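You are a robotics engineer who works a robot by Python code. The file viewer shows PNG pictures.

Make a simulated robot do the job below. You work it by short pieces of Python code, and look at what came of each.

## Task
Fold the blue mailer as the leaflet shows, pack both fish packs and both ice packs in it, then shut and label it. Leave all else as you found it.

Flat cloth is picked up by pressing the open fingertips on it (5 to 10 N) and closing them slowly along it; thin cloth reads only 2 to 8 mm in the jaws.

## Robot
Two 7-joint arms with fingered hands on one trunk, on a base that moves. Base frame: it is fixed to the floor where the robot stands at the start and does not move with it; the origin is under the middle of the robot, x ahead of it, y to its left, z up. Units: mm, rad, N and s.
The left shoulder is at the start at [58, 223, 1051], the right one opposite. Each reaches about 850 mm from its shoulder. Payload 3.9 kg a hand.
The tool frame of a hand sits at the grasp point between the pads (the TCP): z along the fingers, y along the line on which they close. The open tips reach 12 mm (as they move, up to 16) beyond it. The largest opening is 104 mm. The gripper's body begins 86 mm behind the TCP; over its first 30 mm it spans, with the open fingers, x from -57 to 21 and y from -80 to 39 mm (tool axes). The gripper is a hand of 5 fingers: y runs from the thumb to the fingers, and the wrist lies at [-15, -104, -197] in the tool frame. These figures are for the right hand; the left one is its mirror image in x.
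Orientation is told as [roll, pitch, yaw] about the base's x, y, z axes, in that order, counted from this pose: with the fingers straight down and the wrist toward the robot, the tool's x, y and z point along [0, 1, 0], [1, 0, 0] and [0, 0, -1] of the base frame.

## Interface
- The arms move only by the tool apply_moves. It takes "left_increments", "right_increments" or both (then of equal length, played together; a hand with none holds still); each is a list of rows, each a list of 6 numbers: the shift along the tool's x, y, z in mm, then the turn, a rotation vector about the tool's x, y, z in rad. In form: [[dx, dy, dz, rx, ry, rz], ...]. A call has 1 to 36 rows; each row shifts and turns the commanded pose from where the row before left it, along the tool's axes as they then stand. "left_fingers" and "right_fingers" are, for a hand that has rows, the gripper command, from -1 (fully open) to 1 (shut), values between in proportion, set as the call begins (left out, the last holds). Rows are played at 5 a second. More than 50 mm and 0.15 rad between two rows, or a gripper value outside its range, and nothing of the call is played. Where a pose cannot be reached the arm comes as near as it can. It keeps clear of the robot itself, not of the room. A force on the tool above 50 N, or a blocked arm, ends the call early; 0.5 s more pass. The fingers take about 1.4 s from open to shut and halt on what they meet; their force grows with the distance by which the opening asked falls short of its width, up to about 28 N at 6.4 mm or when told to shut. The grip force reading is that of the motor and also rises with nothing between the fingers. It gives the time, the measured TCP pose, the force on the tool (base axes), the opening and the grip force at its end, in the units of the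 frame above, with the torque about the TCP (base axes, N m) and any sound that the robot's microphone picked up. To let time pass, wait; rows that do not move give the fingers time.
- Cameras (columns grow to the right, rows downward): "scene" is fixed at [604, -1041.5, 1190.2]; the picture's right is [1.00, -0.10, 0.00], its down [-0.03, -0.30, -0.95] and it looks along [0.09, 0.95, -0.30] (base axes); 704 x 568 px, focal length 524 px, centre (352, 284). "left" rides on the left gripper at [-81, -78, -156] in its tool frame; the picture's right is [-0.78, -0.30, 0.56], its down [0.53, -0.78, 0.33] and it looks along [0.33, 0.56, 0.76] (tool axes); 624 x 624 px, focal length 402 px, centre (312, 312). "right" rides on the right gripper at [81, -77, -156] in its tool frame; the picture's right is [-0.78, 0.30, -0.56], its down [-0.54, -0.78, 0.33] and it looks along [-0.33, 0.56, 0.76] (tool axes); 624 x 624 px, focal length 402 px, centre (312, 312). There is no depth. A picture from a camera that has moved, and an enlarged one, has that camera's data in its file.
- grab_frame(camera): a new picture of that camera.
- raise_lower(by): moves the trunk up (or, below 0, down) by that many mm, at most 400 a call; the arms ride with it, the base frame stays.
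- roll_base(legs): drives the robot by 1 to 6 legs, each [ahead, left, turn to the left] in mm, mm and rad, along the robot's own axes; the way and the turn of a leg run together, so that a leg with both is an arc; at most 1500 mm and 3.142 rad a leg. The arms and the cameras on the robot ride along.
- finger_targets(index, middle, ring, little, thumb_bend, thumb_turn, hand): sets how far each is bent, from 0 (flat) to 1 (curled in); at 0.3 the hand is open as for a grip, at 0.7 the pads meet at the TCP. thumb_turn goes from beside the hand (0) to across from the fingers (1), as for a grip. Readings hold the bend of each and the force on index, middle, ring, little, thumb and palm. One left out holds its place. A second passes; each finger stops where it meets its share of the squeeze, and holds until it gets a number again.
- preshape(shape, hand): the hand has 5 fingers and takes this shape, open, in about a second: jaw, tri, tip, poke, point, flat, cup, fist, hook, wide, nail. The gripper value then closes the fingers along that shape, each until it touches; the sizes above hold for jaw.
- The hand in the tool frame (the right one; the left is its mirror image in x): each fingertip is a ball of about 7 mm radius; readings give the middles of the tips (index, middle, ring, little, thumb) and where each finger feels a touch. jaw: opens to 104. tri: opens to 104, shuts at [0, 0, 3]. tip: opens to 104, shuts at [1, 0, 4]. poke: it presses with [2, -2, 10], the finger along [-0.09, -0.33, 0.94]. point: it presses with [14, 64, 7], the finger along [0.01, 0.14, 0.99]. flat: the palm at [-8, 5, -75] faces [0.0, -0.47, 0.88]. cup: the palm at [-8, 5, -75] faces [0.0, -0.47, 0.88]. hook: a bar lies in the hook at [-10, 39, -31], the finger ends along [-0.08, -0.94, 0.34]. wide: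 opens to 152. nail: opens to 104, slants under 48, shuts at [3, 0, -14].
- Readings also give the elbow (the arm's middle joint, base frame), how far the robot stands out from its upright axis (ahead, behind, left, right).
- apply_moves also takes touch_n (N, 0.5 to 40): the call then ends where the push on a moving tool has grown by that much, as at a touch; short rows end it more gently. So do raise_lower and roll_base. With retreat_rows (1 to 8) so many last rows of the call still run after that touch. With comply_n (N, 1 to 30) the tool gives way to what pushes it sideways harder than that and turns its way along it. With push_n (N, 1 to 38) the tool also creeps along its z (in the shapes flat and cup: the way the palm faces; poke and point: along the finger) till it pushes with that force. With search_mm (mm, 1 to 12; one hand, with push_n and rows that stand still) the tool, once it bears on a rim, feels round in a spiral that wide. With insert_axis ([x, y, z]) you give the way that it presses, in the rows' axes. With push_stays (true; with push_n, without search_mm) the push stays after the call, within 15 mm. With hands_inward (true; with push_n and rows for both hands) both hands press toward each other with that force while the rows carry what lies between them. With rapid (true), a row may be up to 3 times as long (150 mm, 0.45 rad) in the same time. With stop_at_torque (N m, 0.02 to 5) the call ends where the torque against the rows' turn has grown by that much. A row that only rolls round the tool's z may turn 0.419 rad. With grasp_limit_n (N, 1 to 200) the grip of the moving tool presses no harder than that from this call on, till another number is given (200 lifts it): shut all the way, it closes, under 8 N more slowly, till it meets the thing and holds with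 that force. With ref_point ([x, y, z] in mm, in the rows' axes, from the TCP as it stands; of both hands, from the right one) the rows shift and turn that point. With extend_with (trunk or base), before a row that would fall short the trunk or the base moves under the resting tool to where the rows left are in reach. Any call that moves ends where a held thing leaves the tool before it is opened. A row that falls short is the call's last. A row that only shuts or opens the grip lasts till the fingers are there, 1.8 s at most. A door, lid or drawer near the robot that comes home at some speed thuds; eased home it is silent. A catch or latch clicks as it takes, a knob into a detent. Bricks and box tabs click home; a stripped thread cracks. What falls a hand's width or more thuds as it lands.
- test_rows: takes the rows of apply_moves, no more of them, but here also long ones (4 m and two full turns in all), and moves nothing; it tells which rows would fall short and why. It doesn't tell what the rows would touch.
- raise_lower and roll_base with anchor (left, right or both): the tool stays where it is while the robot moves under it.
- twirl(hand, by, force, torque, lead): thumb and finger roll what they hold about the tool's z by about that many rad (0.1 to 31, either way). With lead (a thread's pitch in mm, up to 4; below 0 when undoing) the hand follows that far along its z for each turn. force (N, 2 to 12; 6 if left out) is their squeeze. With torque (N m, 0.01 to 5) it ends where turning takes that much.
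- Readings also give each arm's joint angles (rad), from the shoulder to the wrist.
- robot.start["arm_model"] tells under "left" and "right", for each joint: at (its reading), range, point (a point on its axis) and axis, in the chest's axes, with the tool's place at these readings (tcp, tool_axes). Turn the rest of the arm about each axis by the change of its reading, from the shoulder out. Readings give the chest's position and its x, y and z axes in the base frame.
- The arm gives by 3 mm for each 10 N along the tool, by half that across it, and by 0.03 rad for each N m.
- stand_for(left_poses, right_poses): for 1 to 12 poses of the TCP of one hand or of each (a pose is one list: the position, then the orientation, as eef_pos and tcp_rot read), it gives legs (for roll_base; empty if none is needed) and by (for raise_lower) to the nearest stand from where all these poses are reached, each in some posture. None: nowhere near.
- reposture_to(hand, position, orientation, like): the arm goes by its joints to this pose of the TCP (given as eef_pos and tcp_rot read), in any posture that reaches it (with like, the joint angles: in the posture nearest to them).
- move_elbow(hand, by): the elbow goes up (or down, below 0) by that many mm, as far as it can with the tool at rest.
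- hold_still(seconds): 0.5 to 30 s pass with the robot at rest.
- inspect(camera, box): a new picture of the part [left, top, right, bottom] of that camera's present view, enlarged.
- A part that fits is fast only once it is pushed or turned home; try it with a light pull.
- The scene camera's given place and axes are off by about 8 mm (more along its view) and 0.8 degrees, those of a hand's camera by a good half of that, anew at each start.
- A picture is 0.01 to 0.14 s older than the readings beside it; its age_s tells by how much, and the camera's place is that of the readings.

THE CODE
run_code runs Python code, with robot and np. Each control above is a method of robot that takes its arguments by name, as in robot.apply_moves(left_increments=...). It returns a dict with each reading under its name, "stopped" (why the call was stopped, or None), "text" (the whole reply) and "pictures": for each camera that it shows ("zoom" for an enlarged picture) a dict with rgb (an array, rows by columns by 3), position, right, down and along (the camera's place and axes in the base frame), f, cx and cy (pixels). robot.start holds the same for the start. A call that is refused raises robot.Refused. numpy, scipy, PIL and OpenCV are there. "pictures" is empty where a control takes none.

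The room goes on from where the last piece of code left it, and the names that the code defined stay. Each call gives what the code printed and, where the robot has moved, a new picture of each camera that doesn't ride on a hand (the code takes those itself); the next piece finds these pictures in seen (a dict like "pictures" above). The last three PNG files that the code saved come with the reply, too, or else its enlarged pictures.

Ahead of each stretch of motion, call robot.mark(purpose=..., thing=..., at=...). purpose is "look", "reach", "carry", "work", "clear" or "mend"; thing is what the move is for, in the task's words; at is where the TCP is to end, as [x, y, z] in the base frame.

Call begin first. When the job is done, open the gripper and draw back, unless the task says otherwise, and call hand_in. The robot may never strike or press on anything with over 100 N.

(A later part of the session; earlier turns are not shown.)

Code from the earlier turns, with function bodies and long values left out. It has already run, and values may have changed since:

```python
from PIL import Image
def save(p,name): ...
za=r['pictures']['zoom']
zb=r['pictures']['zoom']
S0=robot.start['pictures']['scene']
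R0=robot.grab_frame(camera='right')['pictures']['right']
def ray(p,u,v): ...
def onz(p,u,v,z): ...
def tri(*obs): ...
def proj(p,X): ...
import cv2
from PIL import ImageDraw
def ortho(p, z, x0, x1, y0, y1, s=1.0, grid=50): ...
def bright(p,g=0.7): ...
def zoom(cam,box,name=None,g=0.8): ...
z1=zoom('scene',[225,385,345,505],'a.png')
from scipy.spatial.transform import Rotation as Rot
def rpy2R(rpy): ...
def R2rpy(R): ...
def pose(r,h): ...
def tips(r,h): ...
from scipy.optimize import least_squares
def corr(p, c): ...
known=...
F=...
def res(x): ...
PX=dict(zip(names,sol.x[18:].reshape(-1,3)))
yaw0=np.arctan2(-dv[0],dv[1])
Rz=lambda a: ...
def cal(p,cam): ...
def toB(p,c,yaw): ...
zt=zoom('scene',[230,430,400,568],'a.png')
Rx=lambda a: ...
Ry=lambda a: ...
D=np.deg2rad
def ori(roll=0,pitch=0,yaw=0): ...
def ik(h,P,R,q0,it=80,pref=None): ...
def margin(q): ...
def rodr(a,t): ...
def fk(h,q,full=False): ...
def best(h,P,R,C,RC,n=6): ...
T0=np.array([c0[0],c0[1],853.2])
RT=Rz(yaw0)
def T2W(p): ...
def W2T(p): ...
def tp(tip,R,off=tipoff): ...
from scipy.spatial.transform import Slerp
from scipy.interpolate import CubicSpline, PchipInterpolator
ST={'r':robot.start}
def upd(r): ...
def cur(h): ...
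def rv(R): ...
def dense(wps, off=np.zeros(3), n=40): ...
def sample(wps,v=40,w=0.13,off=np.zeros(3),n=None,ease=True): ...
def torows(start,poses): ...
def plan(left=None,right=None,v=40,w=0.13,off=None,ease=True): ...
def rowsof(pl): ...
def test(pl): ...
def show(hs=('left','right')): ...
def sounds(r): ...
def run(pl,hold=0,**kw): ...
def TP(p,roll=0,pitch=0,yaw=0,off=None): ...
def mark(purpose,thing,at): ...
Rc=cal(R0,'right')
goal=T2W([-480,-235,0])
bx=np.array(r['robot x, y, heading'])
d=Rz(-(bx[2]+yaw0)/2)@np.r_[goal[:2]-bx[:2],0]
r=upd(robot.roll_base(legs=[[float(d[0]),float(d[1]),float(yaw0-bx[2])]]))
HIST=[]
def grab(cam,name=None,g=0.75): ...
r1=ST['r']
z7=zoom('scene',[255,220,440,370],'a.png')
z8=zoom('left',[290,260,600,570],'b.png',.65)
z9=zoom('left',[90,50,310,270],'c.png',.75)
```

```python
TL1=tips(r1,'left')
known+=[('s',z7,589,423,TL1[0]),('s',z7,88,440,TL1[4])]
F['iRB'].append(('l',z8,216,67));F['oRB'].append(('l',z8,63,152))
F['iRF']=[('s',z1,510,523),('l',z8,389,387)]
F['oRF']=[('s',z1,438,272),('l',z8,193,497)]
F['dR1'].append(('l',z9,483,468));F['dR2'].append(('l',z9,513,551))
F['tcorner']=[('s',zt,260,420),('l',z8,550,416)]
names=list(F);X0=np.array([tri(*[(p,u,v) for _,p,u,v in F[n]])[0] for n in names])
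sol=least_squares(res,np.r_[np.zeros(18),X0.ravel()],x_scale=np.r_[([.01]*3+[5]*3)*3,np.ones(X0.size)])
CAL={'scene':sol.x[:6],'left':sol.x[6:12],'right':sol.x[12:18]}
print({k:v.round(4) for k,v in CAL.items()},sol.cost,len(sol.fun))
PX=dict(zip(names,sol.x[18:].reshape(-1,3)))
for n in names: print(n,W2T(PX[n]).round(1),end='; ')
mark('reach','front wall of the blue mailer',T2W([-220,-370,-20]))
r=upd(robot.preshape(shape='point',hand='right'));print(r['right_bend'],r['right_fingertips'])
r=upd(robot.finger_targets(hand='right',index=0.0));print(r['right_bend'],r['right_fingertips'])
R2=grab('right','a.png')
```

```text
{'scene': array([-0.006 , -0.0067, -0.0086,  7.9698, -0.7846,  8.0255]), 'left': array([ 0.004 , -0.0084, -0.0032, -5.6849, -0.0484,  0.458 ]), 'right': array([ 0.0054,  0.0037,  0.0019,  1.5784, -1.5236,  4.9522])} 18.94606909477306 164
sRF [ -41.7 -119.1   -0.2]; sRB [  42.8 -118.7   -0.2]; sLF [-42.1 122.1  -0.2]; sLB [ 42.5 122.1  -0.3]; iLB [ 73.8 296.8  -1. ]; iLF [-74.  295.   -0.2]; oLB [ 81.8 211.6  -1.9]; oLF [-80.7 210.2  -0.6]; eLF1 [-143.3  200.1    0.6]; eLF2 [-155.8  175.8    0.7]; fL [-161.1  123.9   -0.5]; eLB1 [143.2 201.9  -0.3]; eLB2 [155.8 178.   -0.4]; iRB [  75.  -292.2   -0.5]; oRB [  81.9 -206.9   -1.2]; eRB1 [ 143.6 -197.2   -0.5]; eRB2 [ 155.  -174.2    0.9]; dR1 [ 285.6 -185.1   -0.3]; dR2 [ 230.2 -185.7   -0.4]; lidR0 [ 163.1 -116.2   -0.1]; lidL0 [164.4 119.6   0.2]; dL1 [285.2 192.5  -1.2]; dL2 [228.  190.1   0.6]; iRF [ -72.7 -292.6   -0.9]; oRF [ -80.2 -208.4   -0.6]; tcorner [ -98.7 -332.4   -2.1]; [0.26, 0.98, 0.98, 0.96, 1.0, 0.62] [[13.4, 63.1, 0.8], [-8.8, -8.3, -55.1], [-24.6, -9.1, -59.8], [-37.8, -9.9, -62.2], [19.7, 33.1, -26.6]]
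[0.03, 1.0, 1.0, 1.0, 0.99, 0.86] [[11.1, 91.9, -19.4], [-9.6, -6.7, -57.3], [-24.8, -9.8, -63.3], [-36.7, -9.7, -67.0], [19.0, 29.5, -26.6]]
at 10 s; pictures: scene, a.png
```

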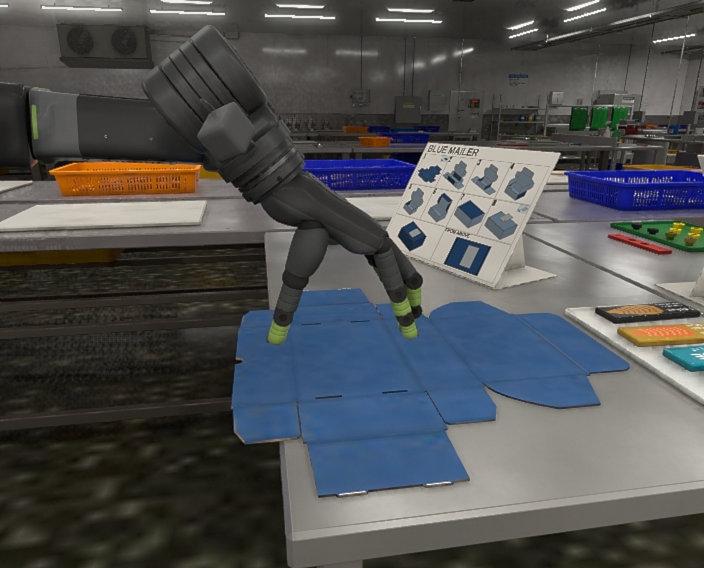

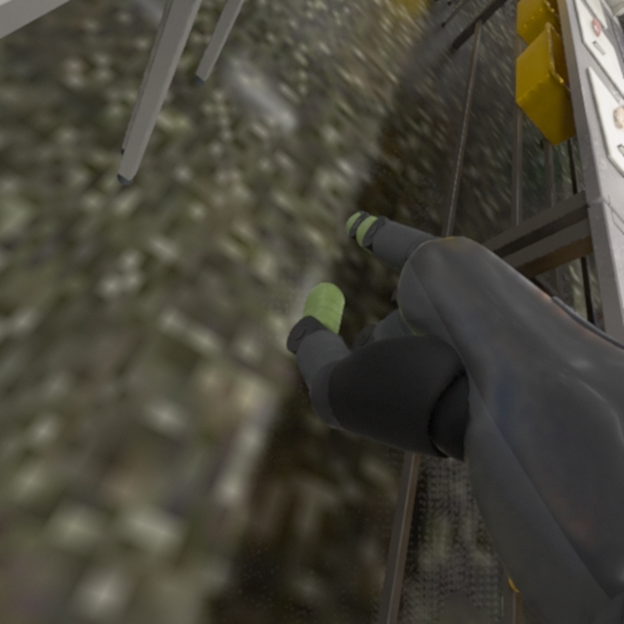

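```python
z10=zoom('scene',[100,10,440,360],'a.png')
P,R=cur('left')
def ontool(p,u,v,x):
    o,d=ray(cal(p,'scene'),u,v);o=R.T@(o-P);d=R.T@d;return (o+d*(x-o[0])/d[0]).round(0)
for n,u,v,x in (('iDIP',576,378,-13),('iPIP',546,285,-14),('iMCP',490,95,-8),('mPIP',607,233,3),('mDIP',609,347,3),('tIP',109,371,-9),('tMCP',157,222,0),('troot',212,30,0),('palm1',430,131,-5),('palm2',282,68,-5)): print(n,ontool(z7,u,v,x))
for n,u,v,x in (('w1',212,26,15),('w2',145,70,15),('w3',270,100,15),('fl1',303,158,15),('fl2',245,203,15),('n1',305,170,15),('n2',262,205,15),('back',385,232,5),('cam1',228,103,-81),('cam2',222,158,-81),('cam3',200,133,-81),('cam4',250,125,-81)): print(n,ontool(S0,u,v,x))
```

```text
iDIP [-13.  53. -12.]
iPIP [-14.  45. -36.]
iMCP [ -8.  32. -79.]
mPIP [  3.  64. -42.]
mDIP [  3.  66. -13.]
tIP [ -9. -53. -19.]
tMCP [  0. -41. -50.]
troot [  0. -28. -94.]
palm1 [ -5.  20. -70.]
palm2 [ -5. -13. -86.]
w1 [  15.  -97. -244.]
w2 [  15. -147. -213.]
w3 [  15.  -56. -193.]
fl1 [  15.  -32. -148.]
fl2 [  15.  -80. -113.]
n1 [  15.  -30. -139.]
n2 [  15.  -66. -111.]
back [  5.  36. -87.]
cam1 [ -81.  -84. -189.]
cam2 [ -81.  -90. -157.]
cam3 [ -81. -102. -171.]
cam4 [ -81.  -72. -176.]
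at 10 s; pictures: a.png
```

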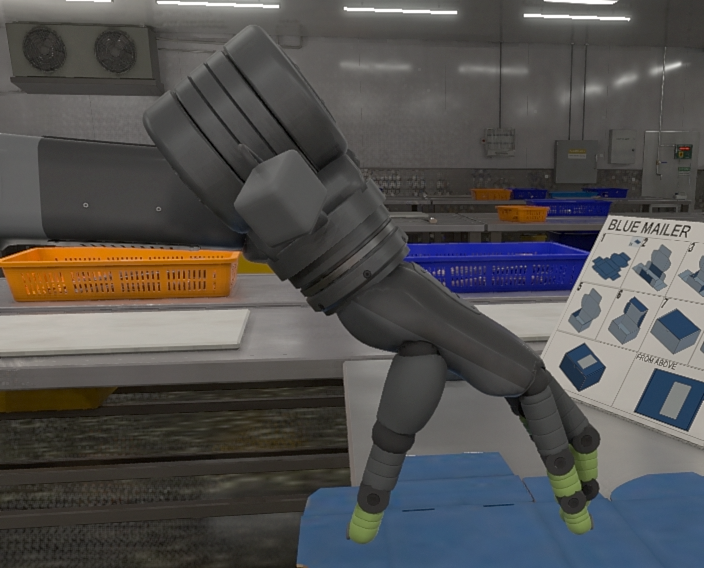

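```python
def H(R=np.eye(3),t=(0,0,0)):
    M=np.eye(4);M[:3,:3]=R;M[:3,3]=t;return M
def hinge(axis,pt,deg):
    R=rodr(np.array(axis,float),D(deg));pt=np.array(pt,float);return H(R,pt-R@pt)
def my(poly,s): return [(u,s*v) for u,v in poly]
POLY={'base':[(-80,-127.5),(80,-127.5),(80,127.5),(-80,127.5)],
'fw':[(-80,-124),(-160.5,-124),(-160.5,-11),(-150,0),(-160.5,11),(-160.5,124),(-80,124)],
'bw':[(80,-124),(161,-124),(161,124),(80,124)],
'lid':[(161,-116),(317,-116),(317,116),(161,116)],
'tk':[(317,-111),(372,-111),(386,-105),(391,-92),(391,92),(386,105),(372,111),(317,111)]}
for s,n in ((1,'L'),(-1,'R')):
    POLY['eF'+n]=my([(-83,124),(-83,195),(-87,199.5),(-143,199.5),(-155,176),(-159,124)],s)
    POLY['eB'+n]=my([(83,124),(83,195),(87,199.5),(143,199.5),(155,176),(159,124)],s)
    POLY['o'+n]=my([(-81,127.5),(-81,209),(81,209),(81,127.5)],s)
    POLY['s'+n]=my([(-77,209),(-77,215),(77,215),(77,209)],s)
    POLY['i'+n]=my([(-77,215),(-73.7,294.5),(-58,294.5),(-56,298),(-29,298),(-27,294.5),(27,294.5),(29,298),(56,298),(58,294.5),(73.7,294.5),(77,215)],s)
    POLY['d'+n]=my([(163,116),(166,130),(178,152),(200,172),(228,188.5),(284.5,188.5),(309,116)],s)
BOX=dict(u=0.3,v=1.6,yaw=0.,fw=0,bw=0,lid=0,tk=0,eFL=0,eFR=0,eBL=0,eBR=0,oL=0,oR=0,iL=0,iR=0,dL=0,dR=0)
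def frames(b):
    B=H(RT,T0)@H(Rz(D(b['yaw'])),(b['u'],b['v'],-1.7+b.get('w',0)));Fm={'base':B}
    Fm['fw']=B@hinge((0,1,0),(-80,0,0),b['fw']);Fm['bw']=B@hinge((0,-1,0),(80,0,0),b['bw'])
    Fm['lid']=Fm['bw']@hinge((0,-1,0),(161,0,0),b['lid']);Fm['tk']=Fm['lid']@hinge((0,-1,0),(317,0,0),b['tk'])
    for s,n in ((1,'L'),(-1,'R')):
        Fm['eF'+n]=Fm['fw']@hinge((s,0,0),(0,s*124,0),b['eF'+n]);Fm['eB'+n]=Fm['bw']@hinge((s,0,0),(0,s*124,0),b['eB'+n])
        Fm['o'+n]=B@hinge((s,0,0),(0,s*127.5,0),b['o'+n])
        Fm['s'+n]=Fm['o'+n]@hinge((s,0,0),(0,s*209,0),b['i'+n]/2);Fm['i'+n]=Fm['s'+n]@hinge((s,0,0),(0,s*215,0),b['i'+n]/2)
        Fm['d'+n]=Fm['lid']@hinge((s,0,0),(0,s*116,0),b['d'+n])
    return Fm
def bp(b,panel,u,v,w=0.): return (frames(b)[panel]@np.array([u,v,w,1.]))[:3]
SAMP={}
for n,p in POLY.items():
    p=np.array(p,float);g=[(u,v) for u in np.arange(p[:,0].min(),p[:,0].max(),4) for v in np.arange(p[:,1].min(),p[:,1].max(),4) if cv2.pointPolygonTest(p.astype(np.float32),(float(u),float(v)),False)>0]
    for a,b_ in zip(p,np.roll(p,-1,0)): g+=list(np.linspace(a,b_,int(np.linalg.norm(b_-a)/3)+2))
    SAMP[n]=np.c_[np.array(g),np.zeros(len(g)),np.ones(len(g))]
MCP=np.array([[7,31,-80],[-11,30,-82],[-28,27,-80],[-44,20,-82.]]);LL=[(46,41.5),(52,46),(49,44),(40,35)]
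def capsules(h,ft):
    ft=np.array(ft,float).copy()
    if h=='left': ft[:,0]*=-1
    C=[('wrist',(-15,-104,-197),(-15,-104,-196),52),('flange',(-15,-85,-172),(-15,-64,-142),32),('palm',(5,-40,-113),(8,24,-82),14),('palm',(-15,-40,-116),(-12,26,-84),15),('palm',(-38,-42,-114),(-44,16,-84),14),
       ('cam',(86,-86,-168),(86,-86,-167),23),('cam',(15,-90,-175),(80,-86,-168),13)]
    for i,nm in enumerate(('index','middle','ring','little')):
        a=MCP[i];t=ft[i];l1,l2=LL[i];d=t-a;L=np.linalg.norm(d)
        if t[2]<-45 and t[1]<15: l2*=0.85
        x=min((L*L+l1*l1-l2*l2)/(2*L),l1);hh=np.sqrt(max(l1*l1-x*x,0));e=d/L;nn=np.array([0,e[2],-e[1]]);pip=a+e*x+nn*hh
        dip=pip+(t-pip)*0.6+(nn*hh*0.15)
        C+=[(nm+'1',a,pip,9.5),(nm+'2',pip,dip,8),(nm+'3',dip,t,7)]
    a=np.array([0,-28,-94.]);t=ft[4];d=t-a;L=np.linalg.norm(d);e=d/L;nn=np.array([0,-e[2],e[1]]);hh=np.sqrt(max(50.5**2-(L/2)**2,0))*0.8
    m=a+d*.45+nn*hh;ip=a+d*.8+nn*hh*.6
    C+=[('thumb1',a,a+(m-a)*.7,17),('thumb1',a,m,12),('thumb2',m,ip,10),('thumb3',ip,t,8)]
    s=np.array([-1,1,1]) if h=='left' else np.ones(3)
    return [(n,np.array(a,float)*s,np.array(b,float)*s,r) for n,a,b,r in C]
def segd(X,a,b):
    d=b-a;t=np.clip((X-a)@d/(d@d),0,1);return np.linalg.norm(X-a-np.outer(t,d),axis=1)
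def tabled(X):
    q=(X-T0)@RT;c=np.array([270,600,-20.5]);hs=np.array([374,938,17.5]);d=np.abs(q-c)-hs
    return np.linalg.norm(np.maximum(d,0),axis=1)+np.minimum(d.max(1),0)
def clear(h,ps,b=None,ft=None,lim=12):
    b=b or BOX;P,R=ps;ft=ST['r'][h+'_fingertips'] if ft is None else ft;Fm=frames(b);o={}
    W={n:(SAMP[n]@Fm[n].T)[:,:3] for n in SAMP}
    for nm,a,c,r in capsules(h,ft):
        a=P+R@a;c=P+R@c
        for n,X in W.items():
            if np.linalg.norm(X.mean(0)-a)>300: continue
            d=segd(X,a,c).min()-r-1.5
            if d<lim:o[nm+'-'+n]=min(o.get(nm+'-'+n,99),round(float(d),1))
        d=tabled(np.linspace(a,c,8)).min()-r
        if d<lim:o[nm+'-table']=min(o.get(nm+'-table',99),round(float(d),1))
    return dict(sorted(o.items(),key=lambda x:x[1]))
def handgap(pl,pr,fl=None,fr=None):
    A=[(n,pl[0]+pl[1]@a,pl[0]+pl[1]@b,r) for n,a,b,r in capsules('left',ST['r']['left_fingertips'] if fl is None else fl)]
    Bc=[(n,pr[0]+pr[1]@a,pr[0]+pr[1]@b,r) for n,a,b,r in capsules('right',ST['r']['right_fingertips'] if fr is None else fr)]
    return min((round(float(segd(np.linspace(a,b,8),a2,b2).min()-r-r2),1),n,n2) for n,a,b,r in A for n2,a2,b2,r2 in Bc)
def overlay(p,cam,b=None,name='a.png',g=.75,w=1.5,only=None):
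    b=b or BOX;pc=cal(p,cam);I=Image.fromarray(bright(p,g)['rgb']);Dr=ImageDraw.Draw(I,'RGBA');Fm=frames(b)
    for n,poly in POLY.items():
        if only and n not in only: continue
        X=[(Fm[n]@np.array([u,v,w,1]))[:3] for u,v in poly]
        if min((x-pc['position'])@pc['along'] for x in X)<20: continue
        q=[tuple(proj(pc,x)-.5) for x in X];Dr.line(q+q[:1],fill=(255,60,0,170))
    I.save(name)
overlay(za,'scene')
def chest(): return np.array(ST['r']['chest position'],float),np.array(ST['r']['chest axes']).T
def reach(h,ps):
    C,RC=chest();b=best(h,ps[0],ps[1],C,RC,5)
    return None if b is None else (round(float(margin(b[0])),2),b[0].round(2).tolist(),W2T(b[1]).round(0).tolist())
IDX={'right':np.array([11.1,91.9,-19.4]),'left':np.array([-11.1,91.9,-19.4])}
B1=dict(BOX,u=-20,v=-240)
for n,t,pit,yw,bb in (('front0',[-138,-70,-14],-43,35,{}),('front90',[-89,-70,58],-25,35,dict(fw=90)),('front125',[-52,-70,55],-20,35,dict(fw=125)),('back0',[135,-111,-14],-43,90,dict(fw=90)),('back60',[115,-111,43],-43,90,dict(fw=90,bw=60)),('back110',[70,-111,55],-43,90,dict(fw=90,bw=110))):
    ps=TP(np.array(t)+[B1['u'],B1['v'],0],0,pit,yw,IDX['right']);print(n,reach('right',ps),clear('right',ps,dict(B1,**bb)))
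```

```text
front0 (0.43, [-0.65, 0.02, 0.07, 2.06, 1.61, -0.64, -1.67], [-652.0, -469.0, 62.0]) {'index2-fw': -4.5, 'index1-fw': -1.1, 'index3-fw': -0.9}
front90 (0.05, [-0.34, 0.67, -0.27, 2.46, 0.39, -0.74, 0.11], [-537.0, -658.0, 79.0]) {'index3-fw': 0.8, 'index2-fw': 10.4}
front125 (0.11, [-0.13, 0.66, -0.31, 2.4, 0.48, -0.93, 0.13], [-482.0, -656.0, 66.0]) {'index3-fw': 1.5}
back0 None {'index1-eBR': -7.5, 'index2-eBR': -6.0, 'palm-eBR': -2.1, 'index2-bw': -1.5, 'index3-eBR': -1.1, 'index3-bw': -0.5, 'middle1-eBR': 4.1, 'index3-table': 6.0}
back60 None {'index1-eBR': -5.7, 'index2-eBR': -4.2, 'palm-eBR': -3.9, 'index2-bw': -2.6, 'index3-bw': -2.0, 'index3-eBR': -2.0, 'thumb3-eBR': 10.4}
back110 (0.34, [0.92, 0.35, -0.41, 0.45, 1.92, -1.67, -1.86], [-207.0, -563.0, 146.0]) {'thumb1-sR': -5.7, 'thumb1-oR': -5.3, 'thumb1-iR': -5.2, 'thumb2-eBR': -5.1, 'thumb2-sR': -3.7, 'thumb2-oR': -3.6, 'thumb2-iR': -3.2, 'palm-eBR': -2.2, 'thumb1-eBR': -0.3, 'thumb3-eBR': 0.0, 'index3-bw': 1.6, 'thumb3-oR': 1.6, 'index2-eBR': 3.1, 'index2-bw': 3.3, 'index3-eBR': 3.4, 'index1-eBR': 3.8, 'middle1-eBR': 5.3, 'middle2-eBR': 6.1, 'middle3-eBR': 7.1, 'middle1-oR': 8.9, 'middle2-oR': 9.2, 'middle3-oR': 10.2}
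at 10 s; pictures: a.png
```

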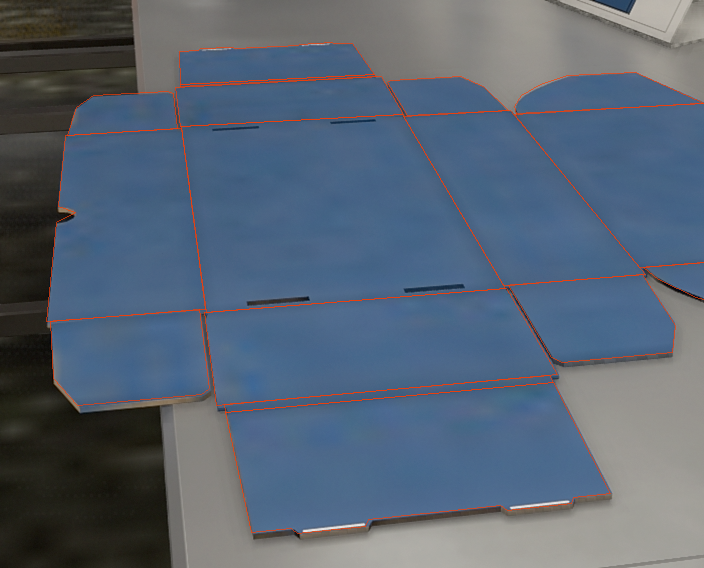

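```python
def sweep(h,poses,b=None,ft=None,lim=8,step=1):
    o={}
    for i,ps in list(enumerate(poses))[::step]:
        for k,d in clear(h,ps,b[i] if isinstance(b,list) else b,ft,lim).items():
            if d<o.get(k,(99,))[0]:o[k]=(d,i)
    print(' clearance',h,dict(sorted(o.items(),key=lambda x:x[1][0])))
B1=dict(BOX,u=-8,v=-240)
def BT(b,p): return Rz(D(b['yaw']))@np.array(p,float)+[b['u'],b['v'],0]
def BP(b,p,roll=0,pitch=0,yaw=0,off=None): return TP(BT(b,p),roll,pitch,yaw+b['yaw'],off)
Lh=BP(BOX,[5,50,18],0,-1.2,-90)
Rw=BP(B1,[-172,-85,-22],0,-47,38,IDX['right'])
pl=plan(left=[BP(BOX,[5,30,70],0,-1,-78),Lh],right=[Rw],v=45,w=.14)
test(pl);sweep('left',pl['left']);sweep('right',pl['right'])
print(min(handgap(a,b) for a,b in zip(pl['left'],pl['right'])))
```

```text
TEST 13 right hand would fall short: row 3, 4, 5, 6, 7 (row 3: joint 4 at its end (1 is at the shoulder); short by 21.0 mm and 0.052 rad; another posture of the arm reaches the last pose; with extend_with the robot looks for a place from which the rows are in reach)
left fingertips at the last pose, as now bent (base frame): [[670.0, -341.0, 870.0], [687.0, -340.0, 869.0], [704.0, -340.0, 873.0], [719.0, -335.0, 892.0], [667.0, -224.0, 869.0]]
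right fingertips at the last pose, as now bent (base frame): [[515.0, -672.0, 831.0], [457.0, -752.0, 785.0], [464.0, -768.0, 786.0], [470.0, -778.0, 790.0], [474.0, -699.0, 790.0]]
 clearance left {'middle3-base': (7.8, 12), 'thumb3-base': (8.0, 12)}
 clearance right {}
(197.3, 'cam', 'cam')
at 10 s; pictures: scene
```

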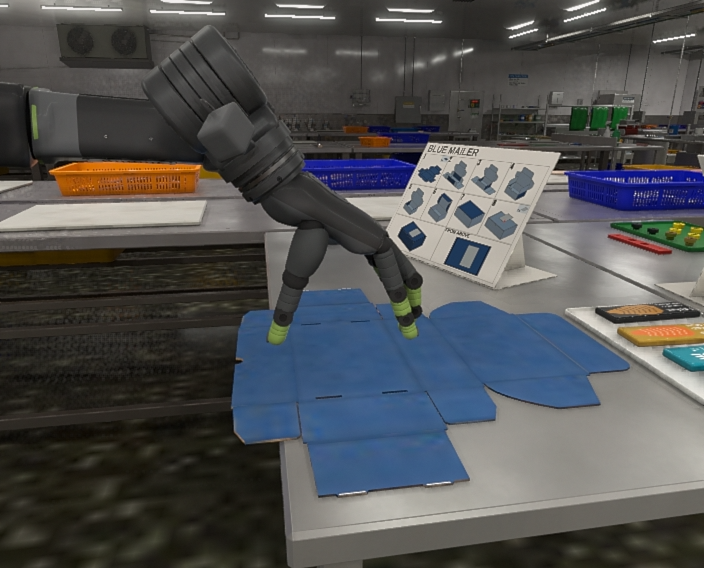

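```python
def arc_fw(b,a,r=60,v=-70,gap=8.7):
    # finger centre on the outer face of the front wall at angle a
    a=D(a);return np.array([-80-r*np.cos(a)-gap*np.sin(a),v,-1.7+r*np.sin(a)-gap*np.cos(a)])
Rw=BP(B1,[-172,-95,-24],0,-50,42,IDX['right'])
via=TP([-185,-560,30],0,-25,18)
pl=plan(left=[BP(BOX,[5,30,70],0,-1,-78),Lh],right=[via,Rw],v=45,w=.14)
test(pl);sweep('right',pl['right'])
fwarc=[BP(B1,arc_fw(B1,a),0,-50+a*0.1,42,IDX['right']) for a in (-8,0,30,60,90,110,125)]
r=robot.test_rows(right_increments=torows(cur('right'),pl['right']+fwarc));print(r['text'][:400])
sweep('right',fwarc,[dict(B1,fw=max(a,0)) for a in (-8,0,30,60,90,110,125)])
print([handgap(BP(B1,[5,50,10],0,-1.2,-90),p) for p in fwarc])
print(clear('left',BP(B1,[5,50,10],0,-1.2,-90),dict(B1,fw=130),lim=15))
```

```text
TEST 13 every row is in reach
left fingertips at the last pose, as now bent (base frame): [[670.0, -341.0, 870.0], [687.0, -340.0, 869.0], [704.0, -340.0, 873.0], [719.0, -335.0, 892.0], [667.0, -224.0, 869.0]]
right fingertips at the last pose, as now bent (base frame): [[515.0, -682.0, 828.0], [465.0, -764.0, 778.0], [473.0, -779.0, 779.0], [480.0, -789.0, 782.0], [478.0, -710.0, 785.0]]
 clearance right {}
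every row is in reach
right fingertips at the last pose, as now bent (base frame): [[632.0, -649.0, 905.0], [576.0, -736.0, 876.0], [584.0, -751.0, 878.0], [592.0, -761.0, 882.0], [590.0, -682.0, 873.0]]
 clearance right {'index2-fw': (-4.4, 1), 'index3-fw': (-2.5, 1), 'index1-fw': (-1.1, 1), 'ring1-eFR': (0.1, 6), 'ring2-eFR': (1.6, 6), 'little1-eFR': (2.7, 6), 'little2-eFR': (4.2, 6), 'middle1-eFR': (4.9, 6), 'middle1-fw': (5.2, 6), 'ring1-oR': (5.9, 6), 'middle2-eFR': (6.4, 6), 'middle2-fw': (6.7, 6), 'ring2-oR': (7.4, 6)}
[(139.1, 'index3', 'index3'), (139.4, 'index3', 'index3'), (134.6, 'index2', 'index3'), (118.7, 'index1', 'index3'), (95.2, 'index1', 'index3'), (79.6, 'index1', 'index3'), (69.6, 'index1', 'index3')]
{'middle3-base': -0.1, 'thumb3-base': 0.0, 'index3-base': 2.5, 'middle3-table': 2.5, 'thumb3-table': 2.8, 'ring3-base': 4.6, 'index3-table': 5.2, 'ring3-table': 7.3, 'thumb3-oL': 11.9}
at 10 s; pictures: scene
```

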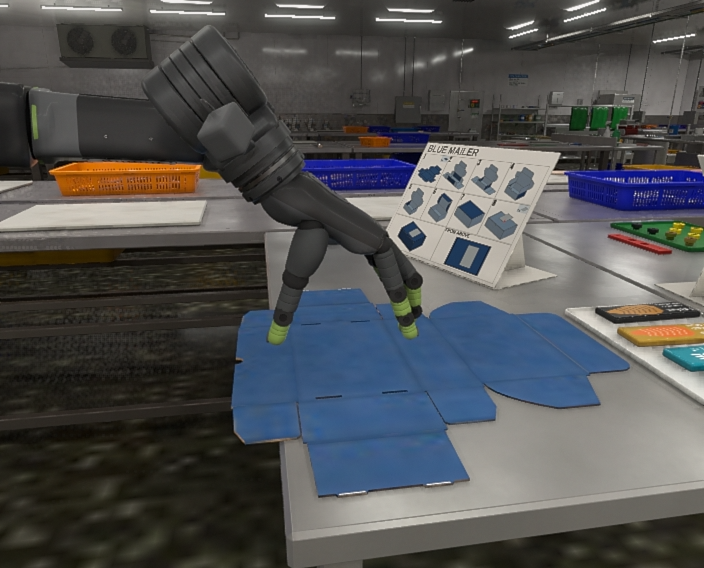

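```python
Rw=BP(B1,[-172,-90,-24],0,-50,34,IDX['right'])
pl=plan(left=[BP(BOX,[5,30,70],0,-1,-78),Lh],right=[via,Rw],v=45,w=.14)
mark('reach','base panel of the blue mailer',BP(BOX,[5,50,10])[0])
r=run(pl);show()
r=upd(robot.apply_moves(left_increments=[[0]*6]*5,push_n=7,push_stays=True));sounds(r);show(['left']);print([W2T(t).round(1) for t in tips(r,'left')])
L2=grab('left','a.png');R2=grab('right','b.png')
```

```text
> left joints allow a turn about the tool's z of: [1.92, -3.84]
  > right joints allow a turn about the tool's z of: [0.873, -4.887]
left T [ 6.1 51.3 18.5] rpy [ -0.1  -1.5 -90.1] F [ 0.1  0.2 -0.3] w 103.6 ff [0.1, 0.0, 0.0, 0.0, 0.0, 0.1] q [ 1.19  0.93 -1.26  1.3   2.   -1.3  -1.37]
right T [-212.8 -367.4 -109.1] rpy [ -0.1 -50.   34. ] F [ 0.2 -0.3  0.3] w 51.3 ff [0.1, 0.1, 0.0, 0.0, 0.1, 0.0] q [-0.69  0.14  0.03  1.91  2.16 -0.64 -2.15]
t 13.9 stopped: None
  > left joints allow a turn about the tool's z of: [1.92, -3.84]
left T [ 6.4 51.2  9. ] rpy [  0.2  -1.5 -90.1] F [-0.8  1.3  7.1] w 103.3 ff [0.0, 4.7, 0.0, 0.0, 2.4, 0.1] q [ 1.17  0.92 -1.26  1.28  2.   -1.28 -1.39]
t 15.1 stopped: None
[array([ 0.5, -7.3,  8.6]), array([16.8, -8.1,  5.9]), array([34.4, -8.7, 10.7]), array([49.5, -4.9, 29.6]), array([  6.1, 111.5,   6.5])]
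at 15 s; pictures: scene, a.png, b.png
```

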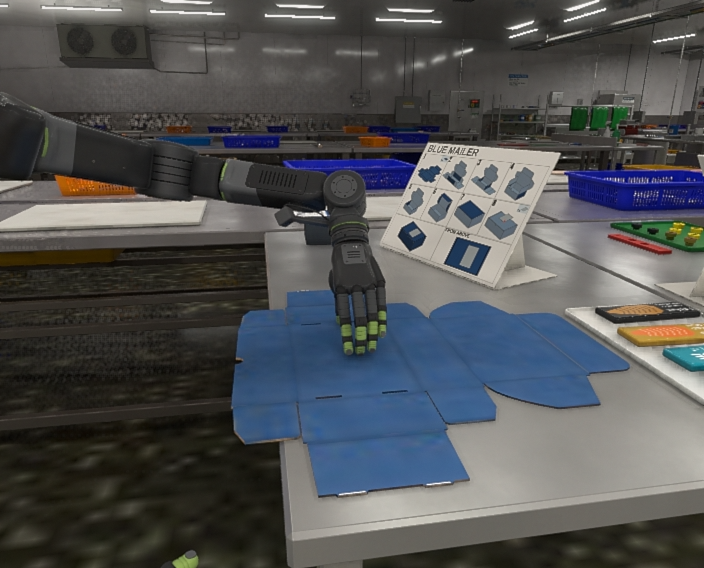

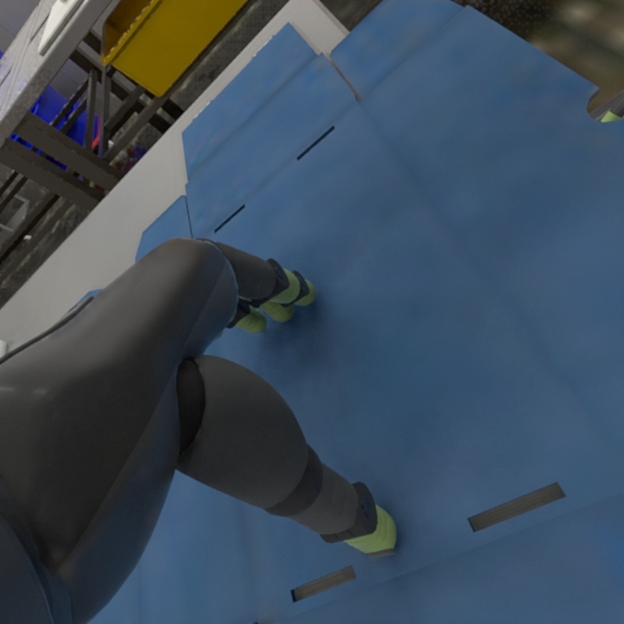

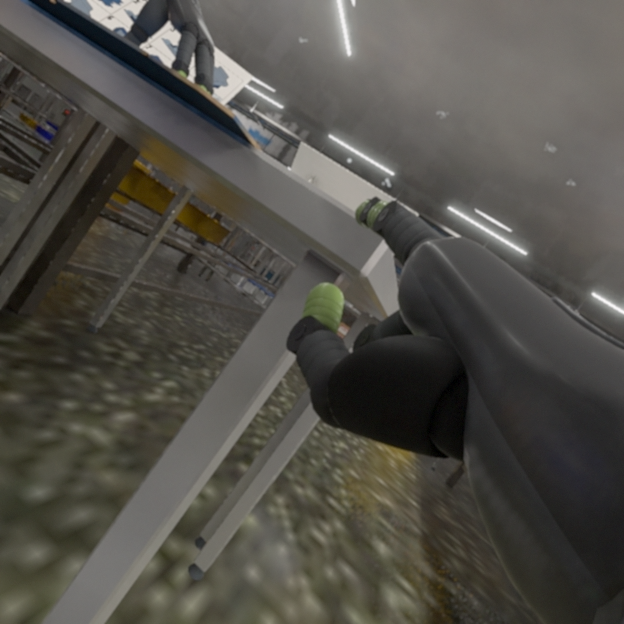

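```python
def shiftplan(h,dT,v=25):
    P,R=cur(h);return plan(**{h:[(P+RT@np.array(dT,float),R)]},v=v)
P,R=cur('left')
pl=plan(left=[(P+RT@np.array([-7,-60,0.]),R),(P+RT@np.array([-9,-242,0.]),R)],v=24)
mark('carry','blue mailer',pl['left'][-1][0])
r=run(pl,push_n=7,push_stays=True);show(['left'])
L3=grab('left');S3=grab('scene')
BOX.update(u=-8.7,v=-240.4)
overlay(L3,'left',name='a.png');overlay(zoom('scene',[180,300,680,568]),'scene',name='b.png');R3=grab('right','c.png')
```

```text
> left joints allow a turn about the tool's z of: [2.269, -3.491]
left T [  -0.9 -189.8   10.6] rpy [  0.2  -1.5 -90. ] F [-0.2  2.4  5.6] w 102.5 ff [0.0, 3.4, 0.1, 0.0, 2.5, 0.0] q [ 1.19  0.54 -1.32  1.46  1.69 -1.07 -0.82]
t 18.1 stopped: None
at 18 s; pictures: scene, a.png, b.png, c.png
```

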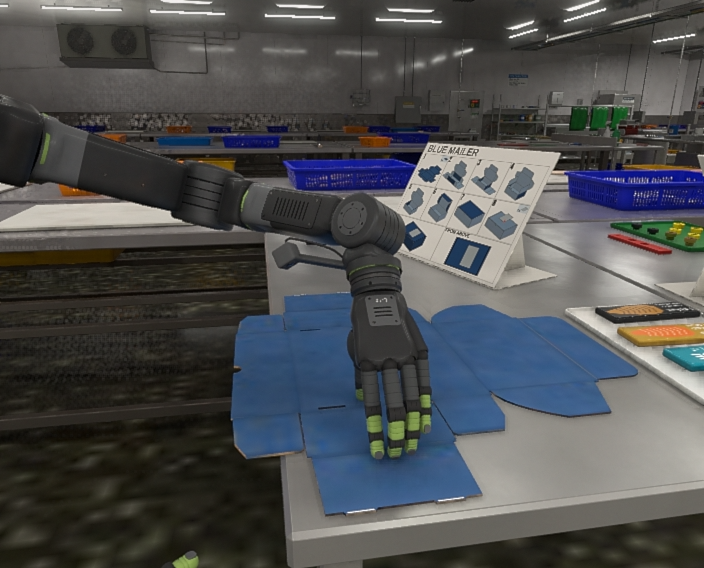

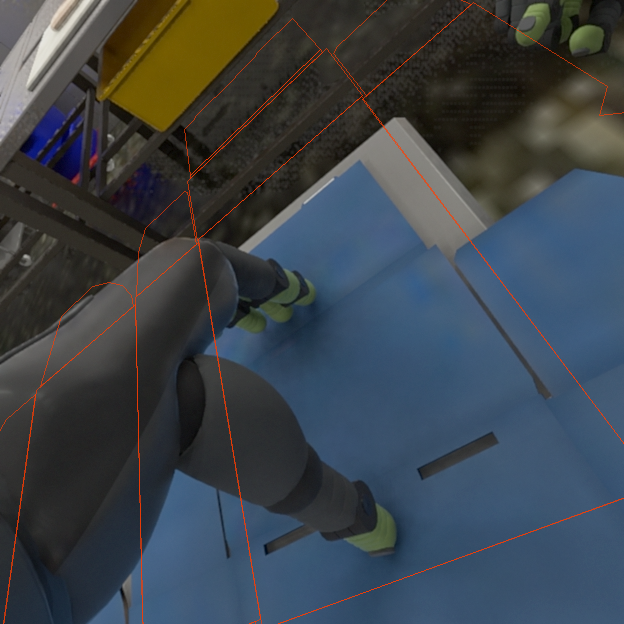

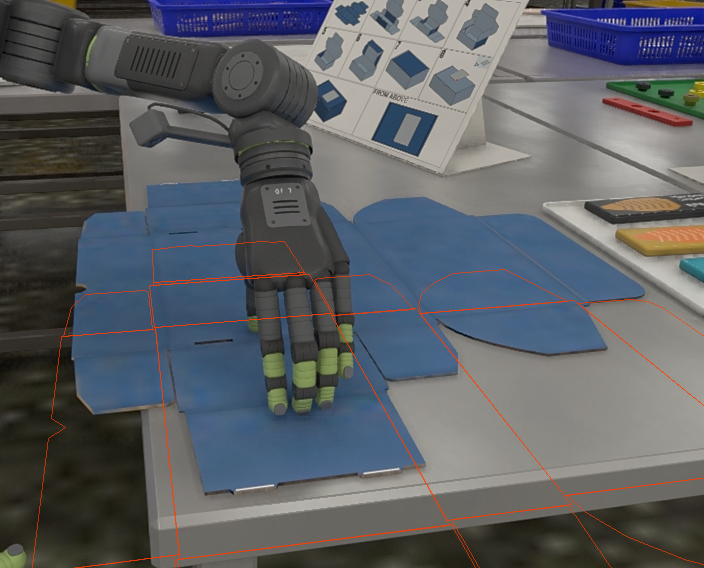

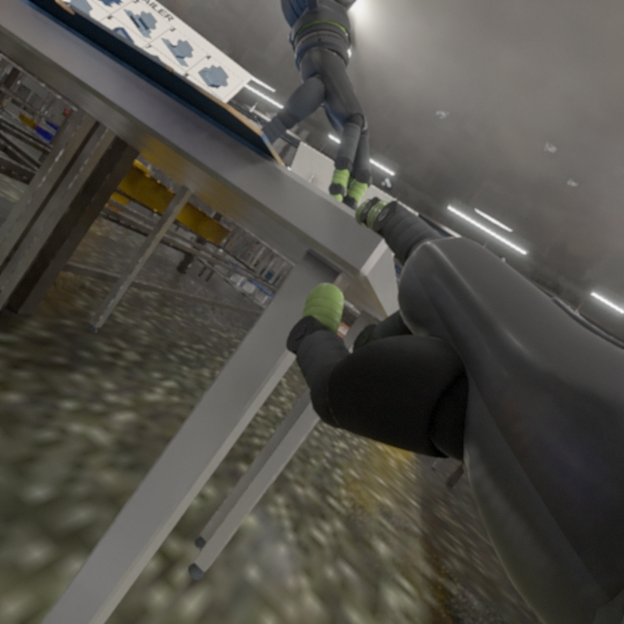

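```python
from scipy.optimize import minimize
def projN(p,X):
    d=X-p['position'];z=d@p['along'];return np.c_[p['cx']+p['f']*(d@p['right'])/z,p['cy']+p['f']*(d@p['down'])/z],z
def bluemask(p):
    a=cv2.GaussianBlur(p['rgb'].astype(np.float32),(3,3),0);r,g,b=a[...,0],a[...,1],a[...,2]
    return ((b-r)/(b+r+8)>0.2)&(g>0.42*b)&(g<0.82*b)
def armmask(p,cam,r=None,grow=6):
    r=r or ST['r'];pc=cal(p,cam);M=np.zeros(p['rgb'].shape[:2],np.uint8)
    for h in ('left','right'):
        P,R=pose(r,h);C=[(P+R@a,P+R@b,rr) for n,a,b,rr in capsules(h,r[h+'_fingertips']) if not(h==cam and n in('cam','wrist'))]
        if h!=cam:C.append((P+R@np.array([15 if h=='left' else -15,-104,-197]),np.array(r[h+'_elbow']),42))
        for a,b,rr in C:
            q,z=projN(pc,np.linspace(a,b,12))
            for qq,zz in zip(q,z):
                if zz>30 and np.abs(qq).max()<1e4: cv2.circle(M,(int(qq[0]),int(qq[1])),int((rr+grow)*pc['f']/zz),1,-1)
    return M>0
def render(pc,b,shape):
    M=np.zeros(shape,np.uint8);Fm=frames(b)
    for n,poly in POLY.items():
        A=Fm[n];s=1.5 if (pc['position']-A[:3,3])@A[:3,2]>0 else -1.5
        X=(np.array([[u,v,s,1] for u,v in poly])@A.T)[:,:3];q,z=projN(pc,X)
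        if z.min()<15:continue
        cv2.fillPoly(M,[np.round((q-.5)*16).astype(np.int32)],255,cv2.LINE_AA,4)
    return cv2.morphologyEx(M,cv2.MORPH_CLOSE,np.ones((3,3),np.uint8))/255.
def fit(b,keys,views,step=4):
    V=[(cal(p,c),bluemask(p).astype(np.float32),~armmask(p,c)) for p,c in views]
    def f(x):
        bb=dict(b,**dict(zip(keys,x)));return sum(np.abs(render(pc,bb,m.shape)-m)[ok].sum() for pc,m,ok in V)
    x0=np.array([b[k] for k in keys],float);st=np.array([step*(0.3 if k=='yaw' else 1) for k in keys])
    for it in range(2):
        s=minimize(f,x0,method='Nelder-Mead',options=dict(initial_simplex=np.vstack([x0,x0+np.diag(st)]),xatol=.1,fatol=3,maxfev=120*len(keys)));x0=s.x;st=-st*.6
    o=dict(b,**{k:round(float(v),1) for k,v in zip(keys,s.x)});print('fit',{k:o[k] for k in keys},int(s.fun));return o
zs=zoom('scene',[210,270,650,530])
BOX=fit(dict(BOX,u=0,v=-25),['u','v','yaw'],[(zs,'scene'),(L3,'left')])
overlay(L3,'left',name='a.png');overlay(zs,'scene',name='b.png')
for yw in (34,45):
  for v in (-70,-105):
    fwarc=[BP(BOX,arc_fw(BOX,a,v=v),0,-50+a*0.1,yw,IDX['right']) for a in (-10,0,30,60,90,110,125)]
    r=robot.test_rows(right_increments=torows(cur('right'),fwarc));print(yw,v,r['text'].split('\n')[0][:300])
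```

```text
fit {'u': 0.8, 'v': -19.6, 'yaw': 1.0} 65368
34 -70 right hand would fall short: row 1, 2, 3, 4, 5, 6, 7 (row 1: the arm would meet the robot's body; short by 73.0 mm and 0.0 rad; another posture of the arm reaches the last pose; with extend_with the robot looks for a place from which the rows are in reach)
34 -105 right hand would fall short: row 1, 2, 3, 4 (row 1: the arm would meet the robot's body; short by 30.0 mm and 0.0 rad; another posture of the arm reaches the last pose; with extend_with the robot looks for a place from which the rows are in reach)
45 -70 every row is in reach
45 -105 every row is in reach
at 18 s; pictures: scene, a.png, b.png
```

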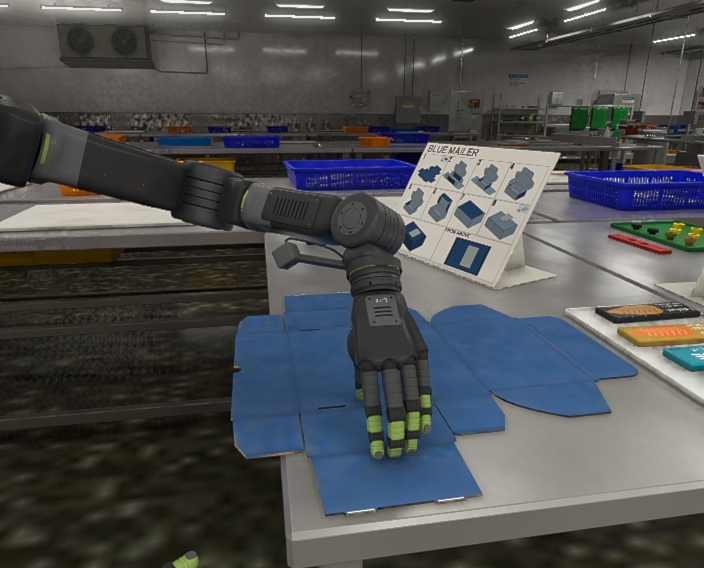

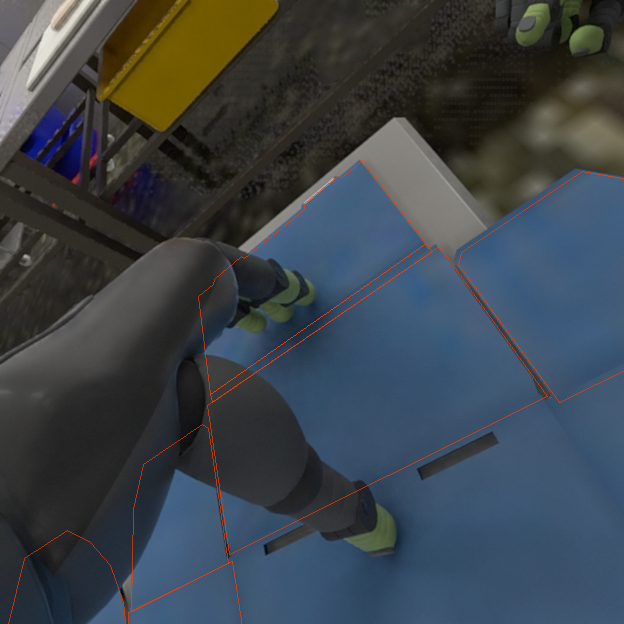

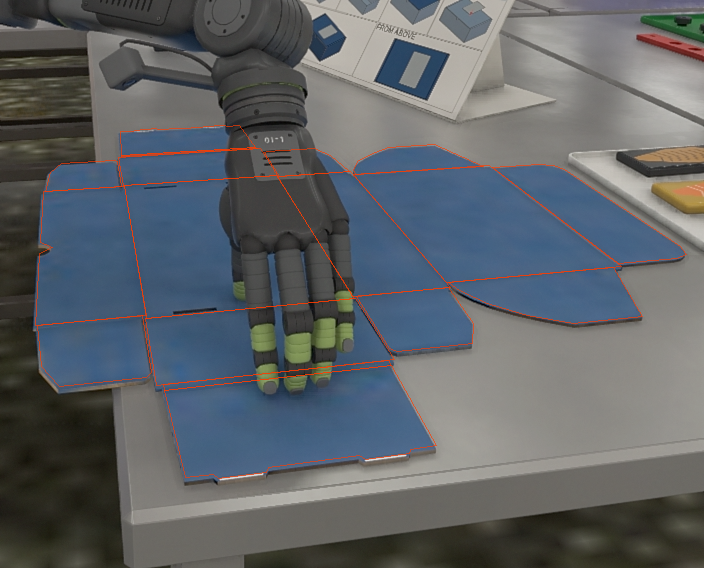

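```python
angs=(-10,0,20,45,70,90,105,116)
fwarc=[BP(BOX,arc_fw(BOX,a,v=-88,gap=9.5),0,-50+a*0.1,46-max(a-45,0)*0.11,IDX['right']) for a in angs]
pre=BP(BOX,[-158,-110,-25],0,-51,45,IDX['right'])
pl1=sample([cur('right'),pre,fwarc[0]],35,.13,IDX['right'])+sample(fwarc,11,.13,IDX['right'])
pl={'right':pl1};test(pl)
sweep('right',fwarc,[dict(BOX,fw=max(a,0)) for a in angs]);print(min(handgap(cur('left'),p) for p in pl1),clear('left',cur('left'),dict(BOX,fw=120)))
```

```text
TEST 21 every row is in reach
right fingertips at the last pose, as now bent (base frame): [[620.0, -444.0, 919.0], [561.0, -529.0, 881.0], [568.0, -544.0, 883.0], [575.0, -554.0, 887.0], [577.0, -475.0, 879.0]]
 clearance right {'index2-fw': (-7.9, 1), 'index3-fw': (-6.9, 1), 'index1-fw': (-2.9, 1), 'index1-eFR': (-0.5, 1), 'index2-eFR': (0.7, 1)}
(49.1, 'thumb1', 'index3') {'thumb3-base': -0.9, 'middle3-iR': 0.9, 'thumb3-table': 1.9, 'index3-iR': 3.5, 'middle3-table': 3.5, 'ring3-iR': 5.5, 'index3-table': 6.2, 'ring3-table': 8.3, 'middle3-sR': 8.9, 'thumb3-oR': 9.0, 'index3-sR': 9.5}
at 18 s; pictures: scene
```

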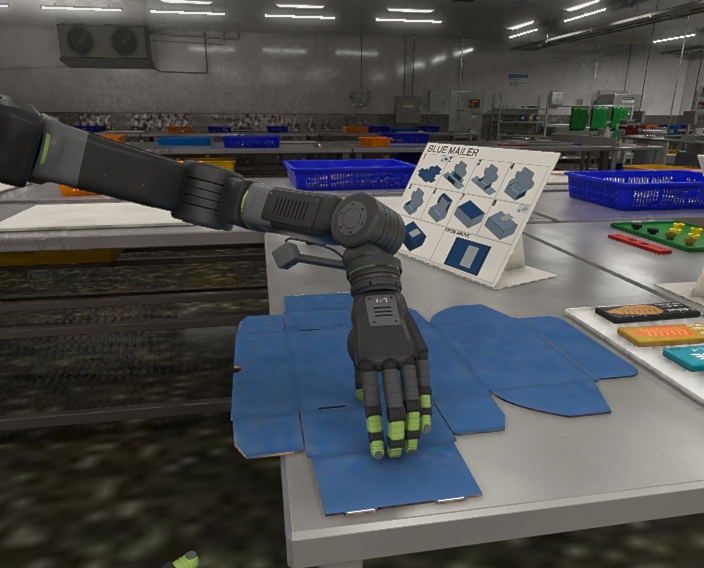

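```python
mark('work','front wall of the blue mailer',pl1[-1][0])
r=run(pl,hold=2);show()
zs=zoom('scene',[190,230,530,504]);L4=grab('left');R4=grab('right','c.png')
b=fit(dict(BOX,fw=116),['u','v','yaw','fw'],[(zs,'scene')])
overlay(zs,'scene',b,'a.png');overlay(L4,'left',b,'b.png')
```

```text
> right joints allow a turn about the tool's z of: [1.047, -2.967]
left T [  -0.2 -190.1   11. ] rpy [ -0.2  -1.3 -90.1] F [ 1.  -0.3  0.6] w 96.2 ff [0.0, 0.0, 0.0, 0.0, 0.0, 0.0] q [ 1.2   0.54 -1.31  1.47  1.69 -1.08 -0.82]
right T [ -97.9 -151.7  -11.4] rpy [ -0.4 -38.8  40. ] F [-2.8  0.4  1.9] w 50.1 ff [3.4, 0.1, 0.1, 0.0, 0.1, 0.0] q [ 0.48  0.46 -1.28  2.03  2.65  0.75 -2.05]
t 23.2 stopped: None
fit {'u': 22.8, 'v': -28.2, 'yaw': -0.6, 'fw': 99.9} 7782
at 23 s; pictures: scene, c.png, a.png, b.png
```

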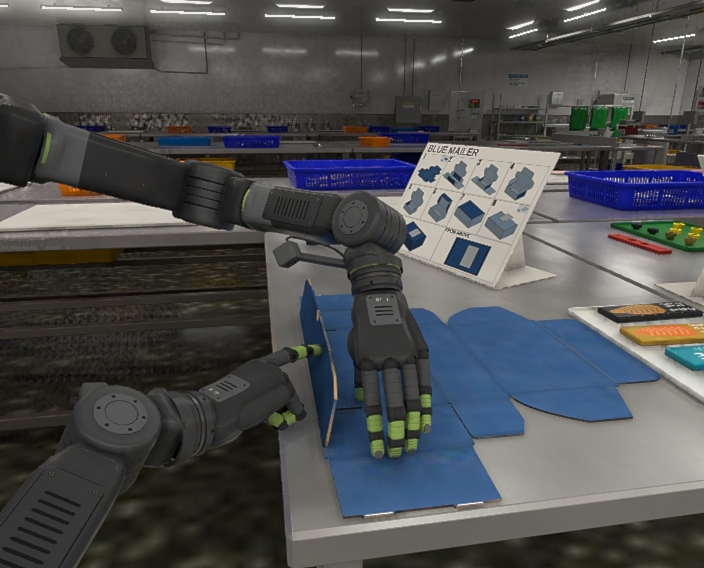

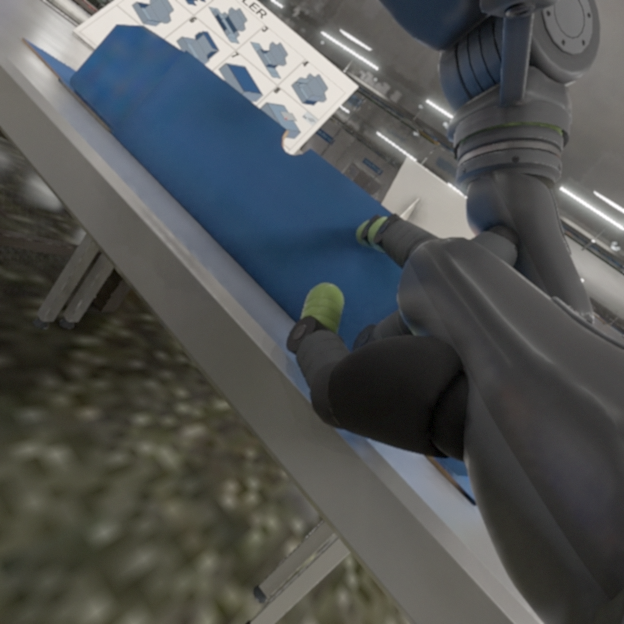

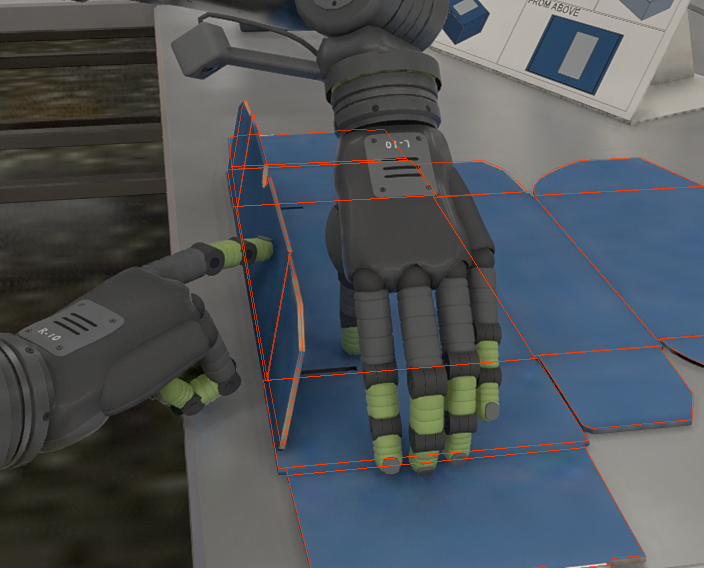

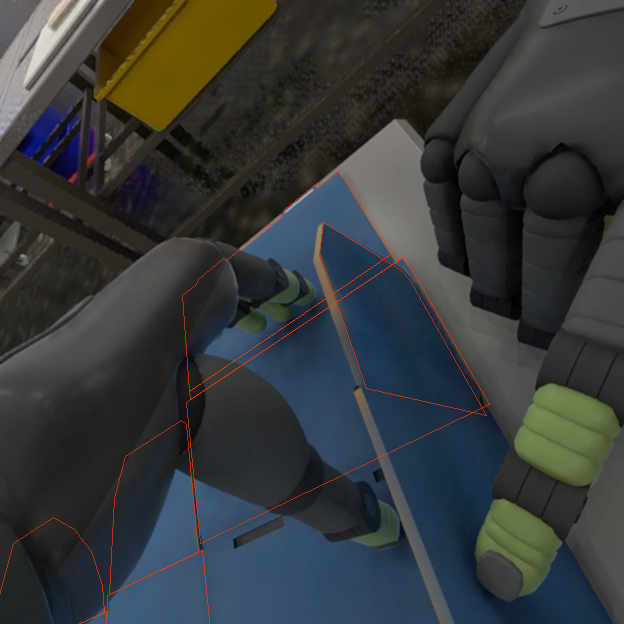

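```python
BOX=b
print(ST['r']['text'])
print([W2T(t).round(1) for t in tips(ST['r'],'left')],W2T(tips(ST['r'],'right')[0]))
zb2=zoom('scene',[420,240,704,470],'a.png')
I=(0.5*zb2['rgb']+0.5*zb['rgb']).astype(np.uint8);Image.fromarray(I).save('b.png')
```

```text
clock: 23.2
left_eef_pos: [684.0, -524.3, 864.2]
left_tcp_rot: [-0.003, -0.023, -1.498]
left_wrist_force: [1.0, -0.2, 0.6]
left_mean force: [0.55, 0.02, 1.78]
left_still pressing with: 7
left_wrist_torque: [0.01, -0.03, -0.02]
left_gripper_width: 96.2
left_finger_force: 0.2
left_shape: jaw
left_bend: [0.3, 0.3, 0.3, 0.3, 0.37, 0.96]
left_finger forces: [0.0, 0.0, 0.0, 0.0, 0.0, 0.0]
left_fingertips: [[-5.9, 59.4, 3.8], [10.5, 59.2, 4.7], [28.1, 59.9, 0.0], [43.2, 56.6, -18.9], [-3.0, -57.4, 1.9]]
left_joint angles: [1.196, 0.538, -1.314, 1.466, 1.689, -1.075, -0.815]
left_elbow: [470.0, -210.5, 1066.8]
right_eef_pos: [583.7, -493.4, 841.8]
right_tcp_rot: [-0.007, -0.678, 0.773]
right_wrist_force: [-2.8, 0.2, 1.9]
right_mean force: [-2.96, -0.68, 0.24]
right_wrist_torque: [0.06, -0.35, 0.16]
right_gripper_width: 50.1
right_finger_force: 1.8
right_shape: fingers
right_bend: [0.03, 1.0, 1.0, 1.0, 0.99, 0.86]
right_finger forces: [3.4, 0.1, 0.1, 0.0, 0.1, 0.0]
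right_fingertips: [[5.4, 93.9, -22.1], [-9.6, -6.7, -57.3], [-24.8, -9.8, -63.3], [-36.7, -9.7, -67.0], [19.0, 29.5, -26.6]]
right_touch: [[0.6, 102.5, -21.0], -, -, -, -]
right_joint angles: [0.478, 0.459, -1.281, 2.032, 2.649, 0.75, -2.053]
right_elbow: [391.3, -944.0, 910.4]
right joints allow a turn about the tool's z of: [1.047, -2.967]
trunk travel left (down, up): [-295.0, 96.0]
robot x, y, heading: [208.9, -606.0, 0.082]
stands out: [549.0, 371.0, 449.0, 419.0]
chest position: [189.3, -608.2, 1179.4]
chest axes: [[0.9961, 0.0811, -0.0353], [-0.0812, 0.9967, -0.0003], [0.0352, 0.0032, 0.9994]]
[array([  -6.3, -249.5,    8.6]), array([  10.1, -249.4,    7.6]), array([  27.7, -250. ,   12.3]), array([  42.9, -246.3,   31.1]), array([  -3.1, -132.7,    7.8])] [ -56.05750603 -109.37353428   64.67977298]
at 23 s; pictures: a.png, b.png
```

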